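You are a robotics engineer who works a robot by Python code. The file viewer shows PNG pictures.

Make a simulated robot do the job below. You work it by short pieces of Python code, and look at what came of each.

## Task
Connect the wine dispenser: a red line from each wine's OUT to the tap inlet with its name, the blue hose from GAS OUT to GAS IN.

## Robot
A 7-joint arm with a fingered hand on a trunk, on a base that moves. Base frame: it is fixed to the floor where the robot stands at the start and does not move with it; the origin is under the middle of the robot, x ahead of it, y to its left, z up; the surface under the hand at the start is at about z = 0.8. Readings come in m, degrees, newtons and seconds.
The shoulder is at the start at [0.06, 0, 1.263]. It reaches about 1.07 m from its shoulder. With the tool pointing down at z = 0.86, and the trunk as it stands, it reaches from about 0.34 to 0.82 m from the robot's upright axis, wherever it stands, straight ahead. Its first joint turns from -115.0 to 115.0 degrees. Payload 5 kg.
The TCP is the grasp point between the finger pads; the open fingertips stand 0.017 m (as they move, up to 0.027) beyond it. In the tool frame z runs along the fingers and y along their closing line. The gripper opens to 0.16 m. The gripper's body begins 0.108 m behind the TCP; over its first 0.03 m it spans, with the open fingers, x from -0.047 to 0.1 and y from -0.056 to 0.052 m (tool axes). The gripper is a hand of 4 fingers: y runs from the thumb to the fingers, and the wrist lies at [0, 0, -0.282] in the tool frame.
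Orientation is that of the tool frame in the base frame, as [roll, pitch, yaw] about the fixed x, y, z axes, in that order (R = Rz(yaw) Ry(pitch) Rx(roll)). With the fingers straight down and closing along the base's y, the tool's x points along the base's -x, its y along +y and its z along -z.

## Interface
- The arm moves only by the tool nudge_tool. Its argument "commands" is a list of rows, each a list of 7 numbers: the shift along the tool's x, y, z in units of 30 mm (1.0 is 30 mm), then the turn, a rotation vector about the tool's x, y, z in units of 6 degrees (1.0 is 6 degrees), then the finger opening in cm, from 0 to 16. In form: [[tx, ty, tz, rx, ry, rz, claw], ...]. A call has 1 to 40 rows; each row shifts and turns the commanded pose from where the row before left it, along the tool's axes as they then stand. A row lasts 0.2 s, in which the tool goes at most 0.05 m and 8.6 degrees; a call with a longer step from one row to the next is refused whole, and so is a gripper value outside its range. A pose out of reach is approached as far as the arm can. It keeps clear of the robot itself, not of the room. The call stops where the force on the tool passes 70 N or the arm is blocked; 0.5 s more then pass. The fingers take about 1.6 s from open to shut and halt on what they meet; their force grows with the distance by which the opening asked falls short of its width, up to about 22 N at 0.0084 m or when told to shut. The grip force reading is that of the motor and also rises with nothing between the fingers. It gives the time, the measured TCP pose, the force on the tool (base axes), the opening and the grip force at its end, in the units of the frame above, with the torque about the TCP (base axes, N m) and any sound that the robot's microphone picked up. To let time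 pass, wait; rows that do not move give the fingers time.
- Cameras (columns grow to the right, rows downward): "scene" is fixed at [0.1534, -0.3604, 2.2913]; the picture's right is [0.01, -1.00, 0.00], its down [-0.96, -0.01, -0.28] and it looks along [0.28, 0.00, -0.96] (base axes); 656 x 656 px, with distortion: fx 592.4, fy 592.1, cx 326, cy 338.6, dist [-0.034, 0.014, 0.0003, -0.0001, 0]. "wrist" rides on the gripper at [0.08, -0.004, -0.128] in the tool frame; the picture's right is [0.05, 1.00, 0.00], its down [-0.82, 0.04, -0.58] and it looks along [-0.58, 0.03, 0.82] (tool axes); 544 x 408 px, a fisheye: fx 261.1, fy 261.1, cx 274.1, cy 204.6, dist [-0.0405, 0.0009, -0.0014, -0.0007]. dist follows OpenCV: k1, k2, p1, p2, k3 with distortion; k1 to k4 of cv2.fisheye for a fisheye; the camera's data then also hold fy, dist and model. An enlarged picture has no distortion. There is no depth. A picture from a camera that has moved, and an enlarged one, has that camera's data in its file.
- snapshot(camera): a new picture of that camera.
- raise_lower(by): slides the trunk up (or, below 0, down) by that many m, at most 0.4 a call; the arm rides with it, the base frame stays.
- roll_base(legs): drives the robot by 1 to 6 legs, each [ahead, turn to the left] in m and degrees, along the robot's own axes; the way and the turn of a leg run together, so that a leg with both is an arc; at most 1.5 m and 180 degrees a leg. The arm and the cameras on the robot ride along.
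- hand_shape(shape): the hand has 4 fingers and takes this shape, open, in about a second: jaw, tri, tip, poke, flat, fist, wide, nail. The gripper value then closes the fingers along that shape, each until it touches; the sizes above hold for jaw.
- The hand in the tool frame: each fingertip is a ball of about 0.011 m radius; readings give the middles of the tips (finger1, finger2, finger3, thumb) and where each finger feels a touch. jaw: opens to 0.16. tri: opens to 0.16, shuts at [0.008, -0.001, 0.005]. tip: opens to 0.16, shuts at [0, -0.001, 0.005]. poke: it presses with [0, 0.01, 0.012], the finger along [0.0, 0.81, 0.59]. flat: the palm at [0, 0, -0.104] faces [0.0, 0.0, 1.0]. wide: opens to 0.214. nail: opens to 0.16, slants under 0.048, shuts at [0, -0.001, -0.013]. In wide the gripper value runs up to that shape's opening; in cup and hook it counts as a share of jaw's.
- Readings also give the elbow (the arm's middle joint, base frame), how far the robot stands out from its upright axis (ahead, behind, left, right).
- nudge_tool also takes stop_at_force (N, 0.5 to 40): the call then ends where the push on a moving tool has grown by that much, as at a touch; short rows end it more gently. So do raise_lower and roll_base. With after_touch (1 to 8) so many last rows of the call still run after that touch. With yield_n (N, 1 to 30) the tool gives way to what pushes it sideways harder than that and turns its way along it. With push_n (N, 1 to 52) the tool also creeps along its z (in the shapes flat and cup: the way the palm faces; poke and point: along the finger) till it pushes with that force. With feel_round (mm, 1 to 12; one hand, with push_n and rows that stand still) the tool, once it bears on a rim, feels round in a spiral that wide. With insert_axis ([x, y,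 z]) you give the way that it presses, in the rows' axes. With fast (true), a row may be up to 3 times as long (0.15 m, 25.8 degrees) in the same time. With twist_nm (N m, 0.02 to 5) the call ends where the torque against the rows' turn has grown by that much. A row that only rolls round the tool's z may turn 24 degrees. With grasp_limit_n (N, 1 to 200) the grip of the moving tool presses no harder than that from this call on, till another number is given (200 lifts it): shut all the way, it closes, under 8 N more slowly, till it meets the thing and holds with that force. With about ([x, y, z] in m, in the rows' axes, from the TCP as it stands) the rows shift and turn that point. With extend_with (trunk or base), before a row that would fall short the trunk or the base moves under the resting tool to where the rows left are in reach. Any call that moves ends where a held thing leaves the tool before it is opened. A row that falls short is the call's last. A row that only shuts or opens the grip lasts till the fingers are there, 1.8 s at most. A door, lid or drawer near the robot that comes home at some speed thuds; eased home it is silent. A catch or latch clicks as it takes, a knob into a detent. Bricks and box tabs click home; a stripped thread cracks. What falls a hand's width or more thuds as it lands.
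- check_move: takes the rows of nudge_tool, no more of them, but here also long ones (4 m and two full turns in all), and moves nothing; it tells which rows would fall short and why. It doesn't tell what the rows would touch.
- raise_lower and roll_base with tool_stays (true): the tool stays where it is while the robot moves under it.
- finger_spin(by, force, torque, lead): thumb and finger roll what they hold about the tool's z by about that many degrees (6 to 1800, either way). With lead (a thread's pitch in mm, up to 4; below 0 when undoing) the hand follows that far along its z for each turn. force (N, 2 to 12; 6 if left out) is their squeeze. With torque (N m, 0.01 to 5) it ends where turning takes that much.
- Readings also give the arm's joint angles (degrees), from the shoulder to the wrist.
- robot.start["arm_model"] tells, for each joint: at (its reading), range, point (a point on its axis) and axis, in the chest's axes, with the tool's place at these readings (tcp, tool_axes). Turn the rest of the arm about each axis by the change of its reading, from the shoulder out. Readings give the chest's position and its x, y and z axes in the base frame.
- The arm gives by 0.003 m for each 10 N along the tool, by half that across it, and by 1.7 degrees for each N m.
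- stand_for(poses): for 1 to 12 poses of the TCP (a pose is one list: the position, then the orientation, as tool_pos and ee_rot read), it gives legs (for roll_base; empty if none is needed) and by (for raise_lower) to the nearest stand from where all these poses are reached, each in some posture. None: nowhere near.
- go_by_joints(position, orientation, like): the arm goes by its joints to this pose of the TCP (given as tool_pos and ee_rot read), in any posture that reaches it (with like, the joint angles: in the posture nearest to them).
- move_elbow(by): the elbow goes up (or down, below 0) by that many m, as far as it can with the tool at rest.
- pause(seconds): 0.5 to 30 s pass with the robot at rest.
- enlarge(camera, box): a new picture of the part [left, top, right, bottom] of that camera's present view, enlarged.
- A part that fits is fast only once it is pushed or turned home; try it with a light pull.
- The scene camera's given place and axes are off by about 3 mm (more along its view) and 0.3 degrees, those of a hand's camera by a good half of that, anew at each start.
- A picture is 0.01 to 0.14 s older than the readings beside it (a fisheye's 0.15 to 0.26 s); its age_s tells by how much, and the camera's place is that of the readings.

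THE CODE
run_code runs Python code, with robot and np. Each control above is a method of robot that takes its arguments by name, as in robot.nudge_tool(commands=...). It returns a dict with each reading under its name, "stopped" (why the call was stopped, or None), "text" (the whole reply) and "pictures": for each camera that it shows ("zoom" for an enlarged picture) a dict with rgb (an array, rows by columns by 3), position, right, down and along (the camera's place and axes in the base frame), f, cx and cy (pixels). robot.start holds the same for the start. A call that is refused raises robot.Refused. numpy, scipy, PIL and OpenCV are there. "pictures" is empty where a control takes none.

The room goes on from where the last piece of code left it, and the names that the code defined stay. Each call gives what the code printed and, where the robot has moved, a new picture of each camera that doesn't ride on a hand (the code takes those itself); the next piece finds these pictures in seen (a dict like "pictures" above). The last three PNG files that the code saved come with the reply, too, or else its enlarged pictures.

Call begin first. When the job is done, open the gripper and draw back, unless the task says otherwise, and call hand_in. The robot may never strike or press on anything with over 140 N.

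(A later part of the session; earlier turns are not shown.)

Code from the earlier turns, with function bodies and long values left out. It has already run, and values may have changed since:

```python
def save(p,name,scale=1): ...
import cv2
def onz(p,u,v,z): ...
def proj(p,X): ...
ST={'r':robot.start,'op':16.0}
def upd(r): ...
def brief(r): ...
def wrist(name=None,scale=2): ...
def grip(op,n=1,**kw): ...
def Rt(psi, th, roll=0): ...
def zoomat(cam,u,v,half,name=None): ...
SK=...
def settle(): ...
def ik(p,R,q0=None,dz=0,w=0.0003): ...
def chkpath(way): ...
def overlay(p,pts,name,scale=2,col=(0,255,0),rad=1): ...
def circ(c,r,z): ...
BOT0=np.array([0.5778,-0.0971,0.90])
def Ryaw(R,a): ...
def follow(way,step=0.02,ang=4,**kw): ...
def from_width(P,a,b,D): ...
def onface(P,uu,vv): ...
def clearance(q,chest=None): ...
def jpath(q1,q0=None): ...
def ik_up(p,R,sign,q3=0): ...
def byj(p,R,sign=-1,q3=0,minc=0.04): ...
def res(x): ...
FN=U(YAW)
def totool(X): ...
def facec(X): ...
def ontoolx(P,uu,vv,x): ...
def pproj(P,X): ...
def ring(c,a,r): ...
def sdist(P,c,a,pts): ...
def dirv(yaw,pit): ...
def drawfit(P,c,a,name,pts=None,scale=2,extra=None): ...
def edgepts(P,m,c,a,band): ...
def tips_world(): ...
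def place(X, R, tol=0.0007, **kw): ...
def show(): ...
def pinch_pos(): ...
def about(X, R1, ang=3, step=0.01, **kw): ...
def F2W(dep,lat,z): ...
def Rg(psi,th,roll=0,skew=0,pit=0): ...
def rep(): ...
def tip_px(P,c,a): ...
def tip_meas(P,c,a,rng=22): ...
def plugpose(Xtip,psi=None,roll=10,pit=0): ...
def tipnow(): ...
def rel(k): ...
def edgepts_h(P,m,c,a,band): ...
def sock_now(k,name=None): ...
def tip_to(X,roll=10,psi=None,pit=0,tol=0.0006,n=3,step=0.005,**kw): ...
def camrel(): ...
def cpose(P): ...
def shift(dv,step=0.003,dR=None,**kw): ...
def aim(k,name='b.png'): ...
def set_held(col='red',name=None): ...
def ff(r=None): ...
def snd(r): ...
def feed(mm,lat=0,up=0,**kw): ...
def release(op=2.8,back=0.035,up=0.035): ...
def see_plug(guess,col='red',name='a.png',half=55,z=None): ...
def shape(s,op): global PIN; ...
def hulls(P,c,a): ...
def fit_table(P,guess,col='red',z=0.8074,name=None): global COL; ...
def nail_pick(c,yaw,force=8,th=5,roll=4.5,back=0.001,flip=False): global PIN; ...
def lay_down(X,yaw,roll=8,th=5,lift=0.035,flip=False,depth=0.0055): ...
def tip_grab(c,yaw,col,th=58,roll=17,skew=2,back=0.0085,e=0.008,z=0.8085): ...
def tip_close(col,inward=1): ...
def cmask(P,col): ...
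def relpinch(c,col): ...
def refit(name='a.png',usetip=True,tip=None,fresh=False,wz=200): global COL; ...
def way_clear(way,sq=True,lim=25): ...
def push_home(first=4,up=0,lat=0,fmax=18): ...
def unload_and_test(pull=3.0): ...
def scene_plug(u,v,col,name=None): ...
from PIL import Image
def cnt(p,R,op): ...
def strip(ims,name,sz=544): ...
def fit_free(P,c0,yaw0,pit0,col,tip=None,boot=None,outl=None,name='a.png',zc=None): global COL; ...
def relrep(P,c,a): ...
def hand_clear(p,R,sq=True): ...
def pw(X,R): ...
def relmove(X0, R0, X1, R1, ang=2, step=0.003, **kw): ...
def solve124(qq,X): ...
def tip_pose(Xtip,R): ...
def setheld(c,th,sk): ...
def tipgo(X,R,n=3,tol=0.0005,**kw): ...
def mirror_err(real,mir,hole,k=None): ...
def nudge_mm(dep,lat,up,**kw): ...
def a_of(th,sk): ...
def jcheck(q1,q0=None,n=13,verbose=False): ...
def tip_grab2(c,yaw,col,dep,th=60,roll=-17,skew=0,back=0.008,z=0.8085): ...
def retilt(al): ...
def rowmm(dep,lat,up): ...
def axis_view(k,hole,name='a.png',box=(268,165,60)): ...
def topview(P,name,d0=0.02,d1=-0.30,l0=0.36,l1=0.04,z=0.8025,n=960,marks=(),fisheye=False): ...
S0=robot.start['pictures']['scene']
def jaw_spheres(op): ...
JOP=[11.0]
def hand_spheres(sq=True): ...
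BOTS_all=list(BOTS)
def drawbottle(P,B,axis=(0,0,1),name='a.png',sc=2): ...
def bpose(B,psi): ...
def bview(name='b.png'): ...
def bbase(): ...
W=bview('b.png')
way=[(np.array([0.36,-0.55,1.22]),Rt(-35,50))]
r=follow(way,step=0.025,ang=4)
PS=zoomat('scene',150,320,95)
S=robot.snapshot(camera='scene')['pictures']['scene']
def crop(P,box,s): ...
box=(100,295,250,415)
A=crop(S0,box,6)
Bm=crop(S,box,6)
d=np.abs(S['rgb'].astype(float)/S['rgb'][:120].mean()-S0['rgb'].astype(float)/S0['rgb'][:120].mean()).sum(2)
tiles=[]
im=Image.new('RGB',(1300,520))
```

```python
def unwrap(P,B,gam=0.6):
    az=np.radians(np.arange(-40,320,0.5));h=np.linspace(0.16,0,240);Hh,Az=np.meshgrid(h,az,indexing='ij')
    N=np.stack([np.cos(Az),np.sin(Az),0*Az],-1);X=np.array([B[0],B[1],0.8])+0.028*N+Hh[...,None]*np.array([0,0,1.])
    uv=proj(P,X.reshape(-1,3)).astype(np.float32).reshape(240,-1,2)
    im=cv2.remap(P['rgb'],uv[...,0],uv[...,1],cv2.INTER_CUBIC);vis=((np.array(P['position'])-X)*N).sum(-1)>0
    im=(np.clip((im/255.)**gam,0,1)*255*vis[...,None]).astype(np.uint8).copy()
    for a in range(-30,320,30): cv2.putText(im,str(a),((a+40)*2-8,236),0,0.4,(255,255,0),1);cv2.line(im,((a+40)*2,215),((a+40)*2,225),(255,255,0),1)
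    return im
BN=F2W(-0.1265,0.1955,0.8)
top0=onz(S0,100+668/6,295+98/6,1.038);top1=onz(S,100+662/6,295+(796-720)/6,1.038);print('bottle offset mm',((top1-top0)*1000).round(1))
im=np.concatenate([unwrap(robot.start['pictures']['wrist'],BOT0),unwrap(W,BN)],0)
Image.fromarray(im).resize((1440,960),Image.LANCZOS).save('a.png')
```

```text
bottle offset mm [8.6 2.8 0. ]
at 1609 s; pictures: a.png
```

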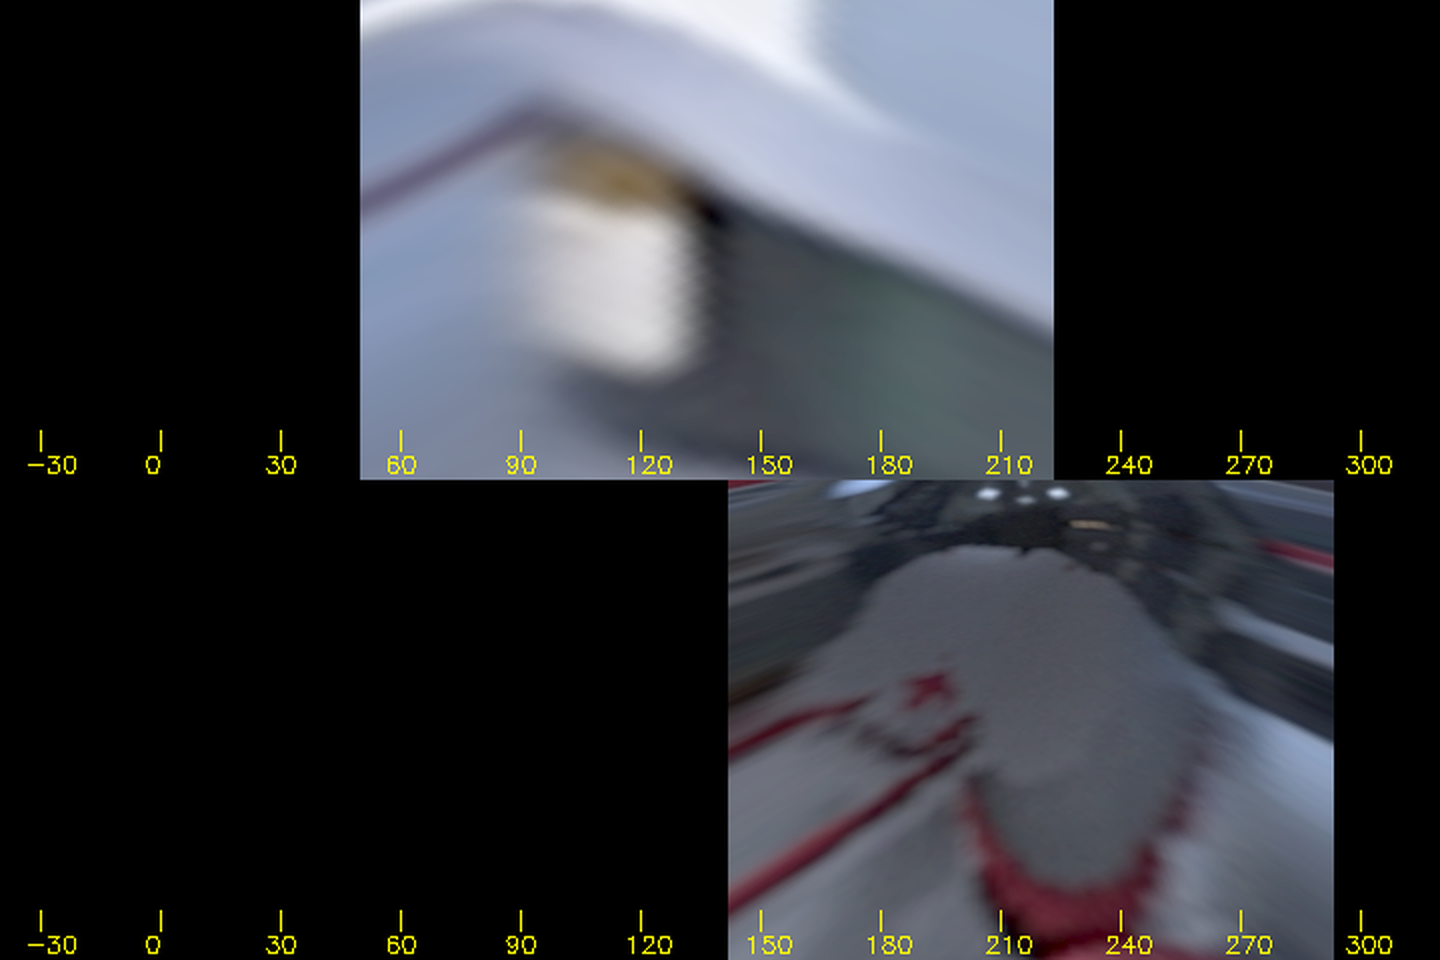

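```python
JOP[0]=9.0
way=[(np.array([0.48,-0.36,1.16]),Rt(-10,40)),(np.array([0.50,-0.12,1.14]),Rt(10,22)),(np.array([0.50,0.09,1.10]),Rt(25,15))]
print(way_clear(way,lim=120),chkpath(way))
q=np.array(ST['r']['joint angles'])
for p_,R_ in way:
    q,e,pts=ik(p_,R_,q);print(q,e,pts.tolist(),{k:round(float(v),3) for k,v in clearance(q).items()})
```

```text
{'bottle': (59, 0)} 13 rows: would fall short: row 4, 5, 6, 7, 8, 9, 10, 11, 12, 13 (row 4: joint 7 at its end (1 is at the shoulder); short by 0.048 m and 5.0 degrees; another posture of the arm reaches the last pose; with extend_with the robot looks for a place from which the rows are in reach)
[ 21.1  12.9 -35.5 127.2 -92.  -40.6 172. ] 0.006 [[0.162, -0.064, 1.632], [0.298, -0.326, 1.37]] {'wall': 0.275, 'disp': 0.197, 'bottle': 0.225, 'counter': 0.337}
[-52.3  18.1 -84.  141.4 -90.  -40.5 172. ] 0.06 [[0.167, 0.074, 1.629], [0.348, -0.142, 1.351]] {'wall': 0.201, 'disp': 0.157, 'bottle': 0.071, 'counter': 0.289}
[-48.1  10.8 -42.8 144.  -89.8 -15.5 172. ] 0.0772 [[0.148, 0.057, 1.637], [0.37, 0.038, 1.311]] {'wall': 0.195, 'disp': 0.144, 'bottle': 0.052, 'counter': 0.241}
at 1609 s; pictures: scene
```

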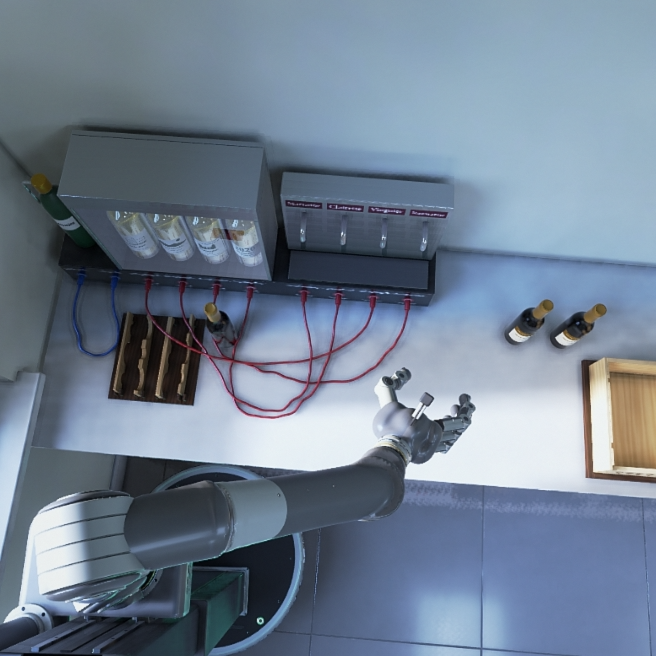

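```python
print(robot.start['joint angles'],ST['r']['joint angles'])
q0=np.array(ST['r']['joint angles'])
for X,ps,th in (((0.50,0.06,1.17),-20,20),((0.50,0.06,1.17),-50,10),((0.48,0.05,1.17),-90,0),((0.48,0.05,1.17),180,0),((0.48,0.05,1.17),120,0),((0.48,0.05,1.17),90,0),((0.48,0.05,1.17),-130,0)):
    for sg in (-1,1):
        q,e=ik_up(np.array(X),Rt(ps,th),sg)
        print(X,ps,th,sg,q,e,jpath(q) if e<0.002 else '')
```

```text
[-45.5, -13.0, -2.7, 112.7, -29.8, 96.2, -76.2] [59.2, 13.1, -16.1, 118.8, -87.8, -37.4, 172.9]
(0.5, 0.06, 1.17) -20 20 -1 [-89.  -5. -72. 130. 164. -44. -22.] 0.0005 {'wall': 0.193, 'disp': 0.054, 'bottle': 0.13, 'counter': 0.352}
(0.5, 0.06, 1.17) -20 20 1 [-15.  -1.   0. 130. -30.  42. 128.] 0.0 {'wall': 0.191, 'disp': 0.081, 'bottle': 0.105, 'counter': 0.348}
(0.5, 0.06, 1.17) -50 10 -1 [ -69.   10.  -60.  120. -164.  -58.  -15.] 0.0002 {'wall': 0.189, 'disp': 0.045, 'bottle': 0.079, 'counter': 0.34}
(0.5, 0.06, 1.17) -50 10 1 [-13.   6.   0. 120. -27.  59. 145.] 0.0 {'wall': 0.19, 'disp': 0.059, 'bottle': 0.092, 'counter': 0.346}
(0.48, 0.05, 1.17) -90 0 -1 [  -7.    6.   -0.  119. -162.  -65.   24.] 0.0 {'wall': 0.228, 'disp': 0.044, 'bottle': 0.091, 'counter': 0.345}
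(0.48, 0.05, 1.17) -90 0 1 [ -7.   6.  -0. 119. -18.  65. 169.] 0.0 {'wall': 0.233, 'disp': 0.072, 'bottle': 0.091, 'counter': 0.342}
(0.48, 0.05, 1.17) 180 0 -1 [  -7.    6.   -0.  119. -162.  -65.  114.] 0.0 {'wall': 0.161, 'disp': 0.039, 'bottle': 0.091, 'counter': 0.345}
(0.48, 0.05, 1.17) 180 0 1 [  -7.    6.    0.  119.  -18.   65. -101.] 0.0 {'wall': 0.164, 'disp': 0.011, 'bottle': 0.091, 'counter': 0.347}
(0.48, 0.05, 1.17) 120 0 -1 [ -26.    6.  -20.  119. -160.  -65.  172.] 0.0002 {'wall': 0.198, 'disp': 0.039, 'bottle': 0.092, 'counter': 0.347}
(0.48, 0.05, 1.17) 120 0 1 [ -7.   6.   0. 119. -18.  65. -41.] 0.0 {'wall': 0.199, 'disp': 0.014, 'bottle': 0.091, 'counter': 0.347}
(0.48, 0.05, 1.17) 90 0 -1 [  -7.    6.   -0.  119. -162.  -65. -156.] 0.0 {'wall': 0.193, 'disp': 0.078, 'bottle': 0.086, 'counter': 0.327}
(0.48, 0.05, 1.17) 90 0 1 [ -7.   6.   0. 119. -18.  65. -11.] 0.0 {'wall': 0.194, 'disp': 0.028, 'bottle': 0.091, 'counter': 0.347}
(0.48, 0.05, 1.17) -130 0 -1 [  -7.    6.   -0.  119. -162.  -65.   64.] 0.0 {'wall': 0.183, 'disp': 0.039, 'bottle': 0.091, 'counter': 0.345}
(0.48, 0.05, 1.17) -130 0 1 [  -7.    6.    0.  119.  -18.   65. -151.] 0.0 {'wall': 0.186, 'disp': 0.013, 'bottle': 0.087, 'counter': 0.342}
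at 1609 s; pictures: none, as the robot has not moved
```

```python
r=byj([0.48,0.08,1.16],Rt(-20,18),sign=1,minc=0.07);settle()
W=wrist('b.png');u,v=proj(W,np.array([BN[0],BN[1],0.88]))[0];Z=zoomat('wrist',u,v,55);save(Z,'c.png',1.5)
im=np.concatenate([unwrap(robot.start['pictures']['wrist'],BOT0),unwrap(Z,BN)],0)
Image.fromarray(im).resize((1440,960),Image.LANCZOS).save('a.png')
```

```text
[-18.  -2.   0. 132. -30.  43. 130.] 0.0 {'wall': 0.176, 'disp': 0.085, 'bottle': 0.101, 'counter': 0.34}
t=1613.2 pos=[0.4814, 0.0798, 1.1589] rot=[-179.9, -18.1, -20.0] F=[0.0, 0.0, -0.1] op=0.0892 gf=0.0 stop=None [1.6, -1.7, 19.2, 131.5, -28.4, 42.8, 129.1]
at 1614 s; pictures: scene, b.png, c.png, a.png
```

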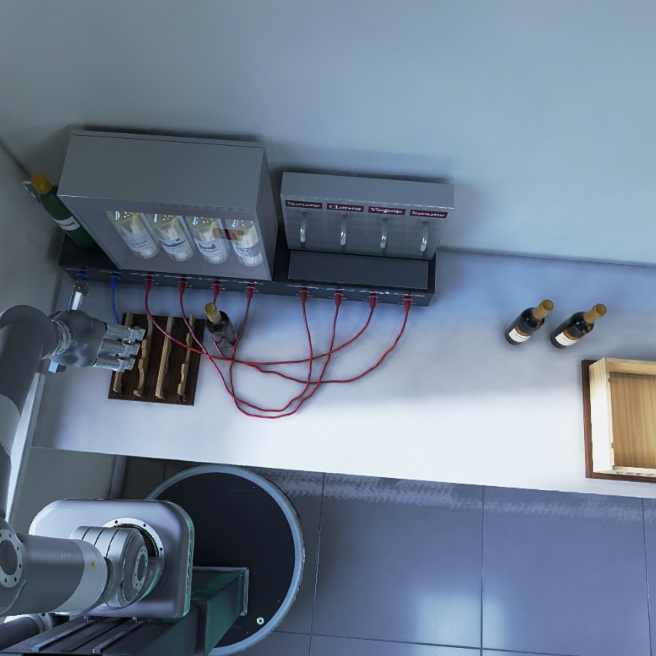

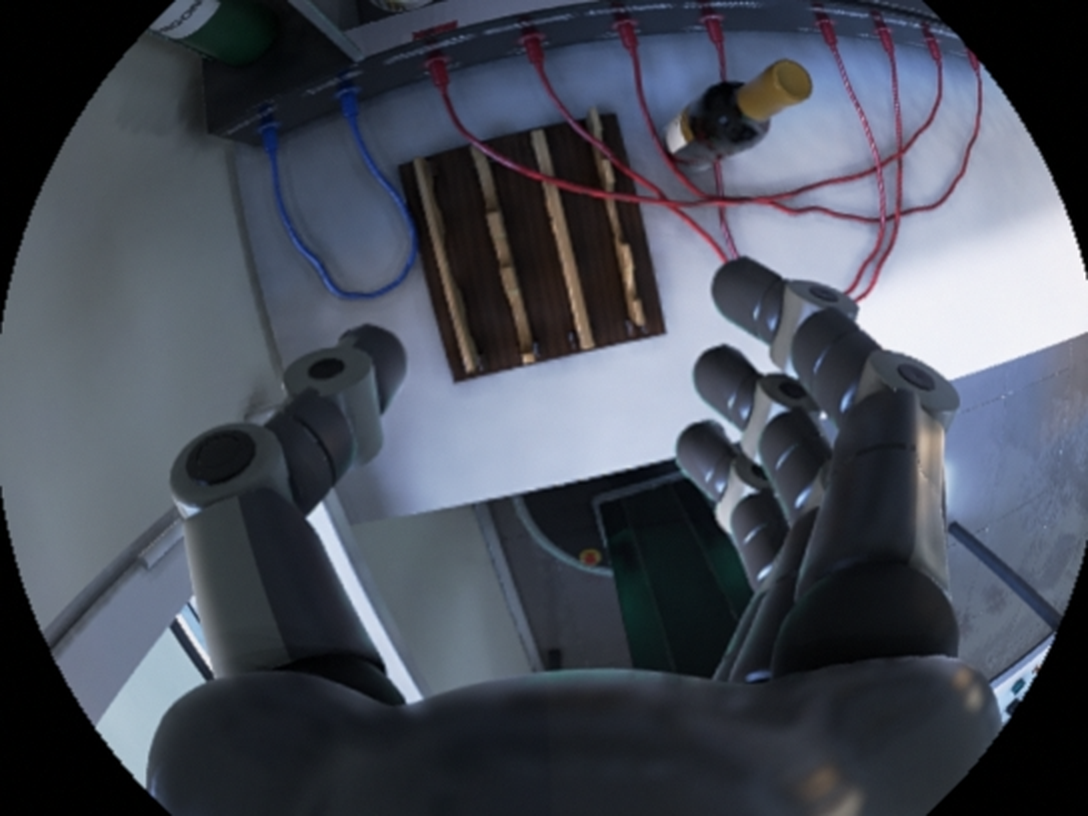

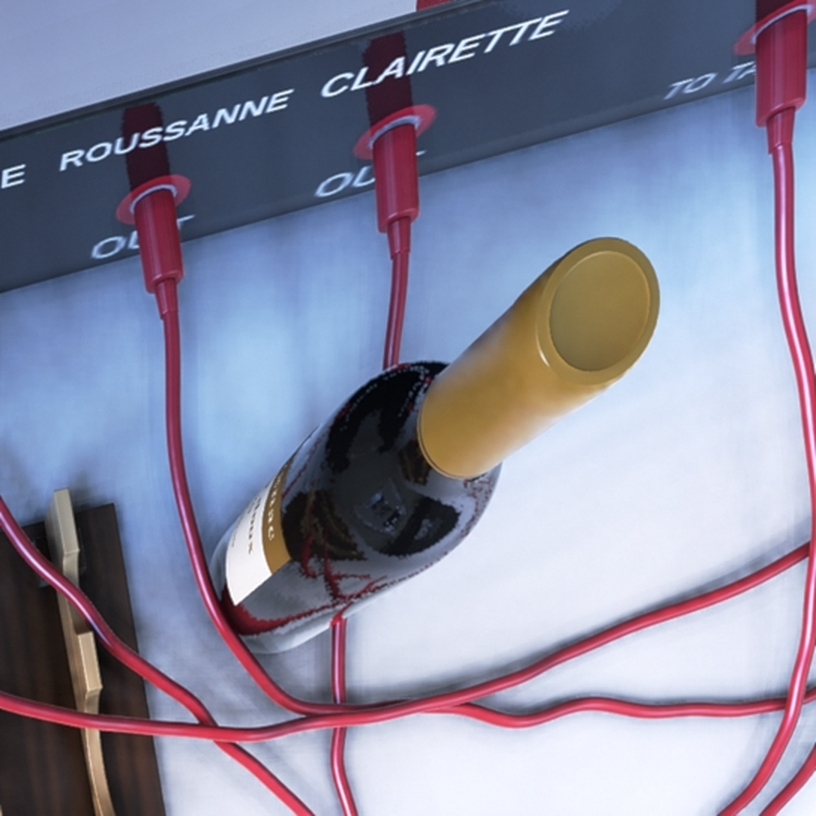

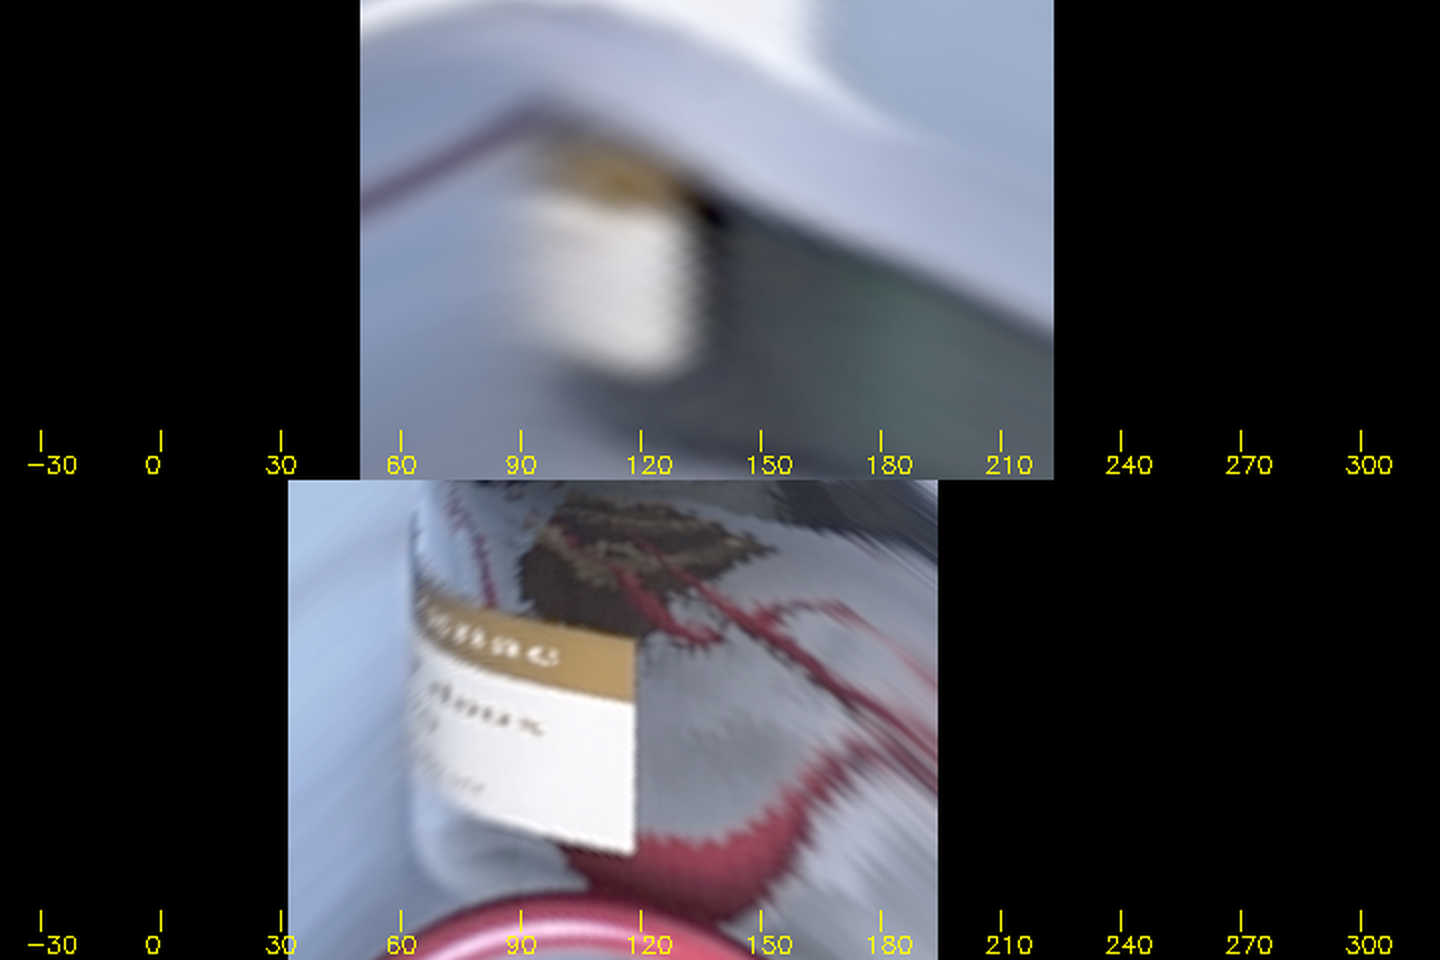

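```python
grip(16.0,n=2)
r=upd(robot.raise_lower(by=0.07));print(brief(r))
r=upd(robot.pause(seconds=5));print(snd(r),r.get('touch'))
S=robot.snapshot(camera='scene')['pictures']['scene']
tiles=[]
for k in ['go','gi','vo','mo','ro','co','mt','ct','vt','rt']:
    u,v=proj(S,SK[k]-FN*0.01)[0];Z=zoomat('scene',u,v,20);tiles.append(Image.fromarray(Z['rgb']).resize((260,260),Image.LANCZOS))
im=Image.new('RGB',(1300,520))
for i,t in enumerate(tiles): im.paste(t,((i%5)*260,(i//5)*260))
im.save('c.png');wrist('b.png');None
```

```text
t=1614.8 pos=[0.4812, 0.08, 1.1591] rot=[-179.9, -18.2, -20.0] F=[0.1, 0.3, 0.3] op=0.1595 gf=0.2 stop=None [[0.0292, 0.0902, 0.0061], [0.0003, 0.0902, 0.0061], [-0.0303, 0.0904, 0.0064], [-0.0004, -0.0915, 0.0044]]
t=1616.3 pos=[0.4809, 0.08, 1.2295] rot=[-179.9, -18.2, -19.9] F=[0.1, -0.5, -0.5] op=0.1595 gf=0.0 stop=None
[] None
at 1621 s; pictures: scene, c.png, b.png
```

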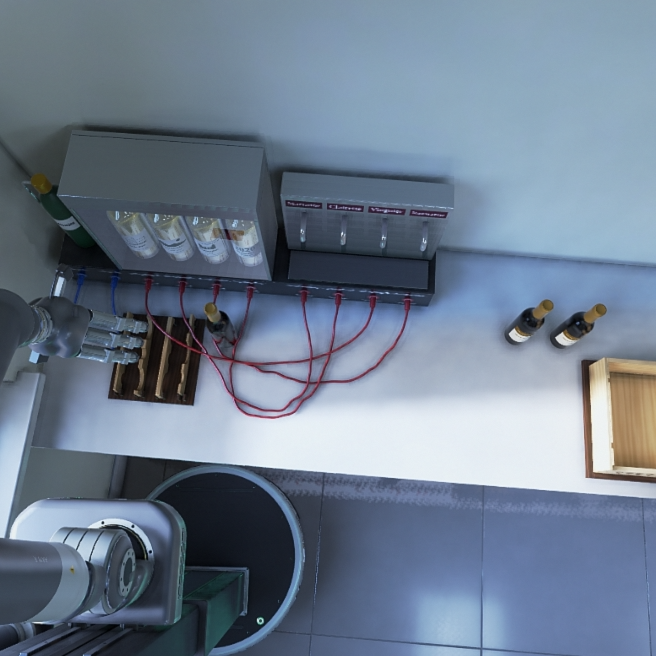

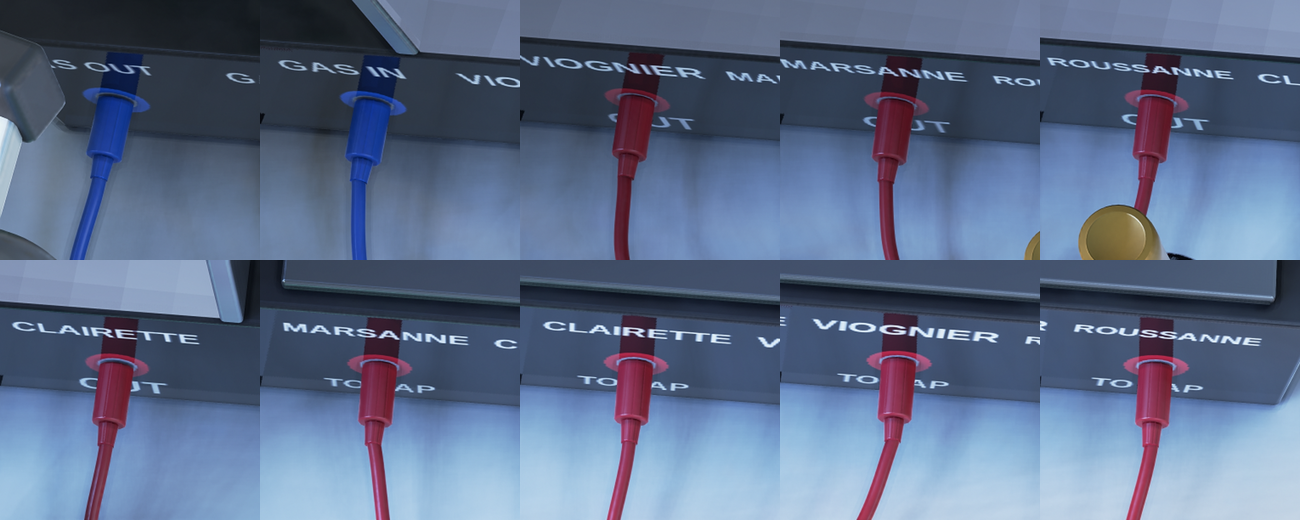

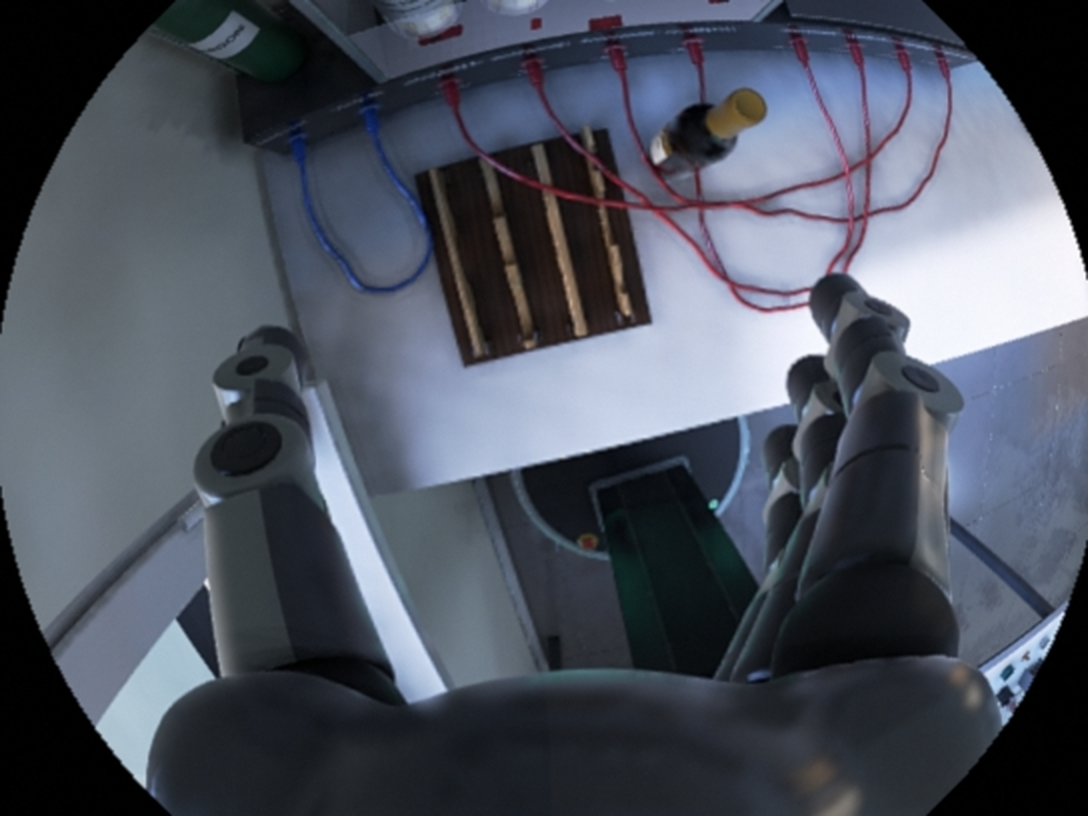

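Request:
hand_in()

```text
Handed in.
```

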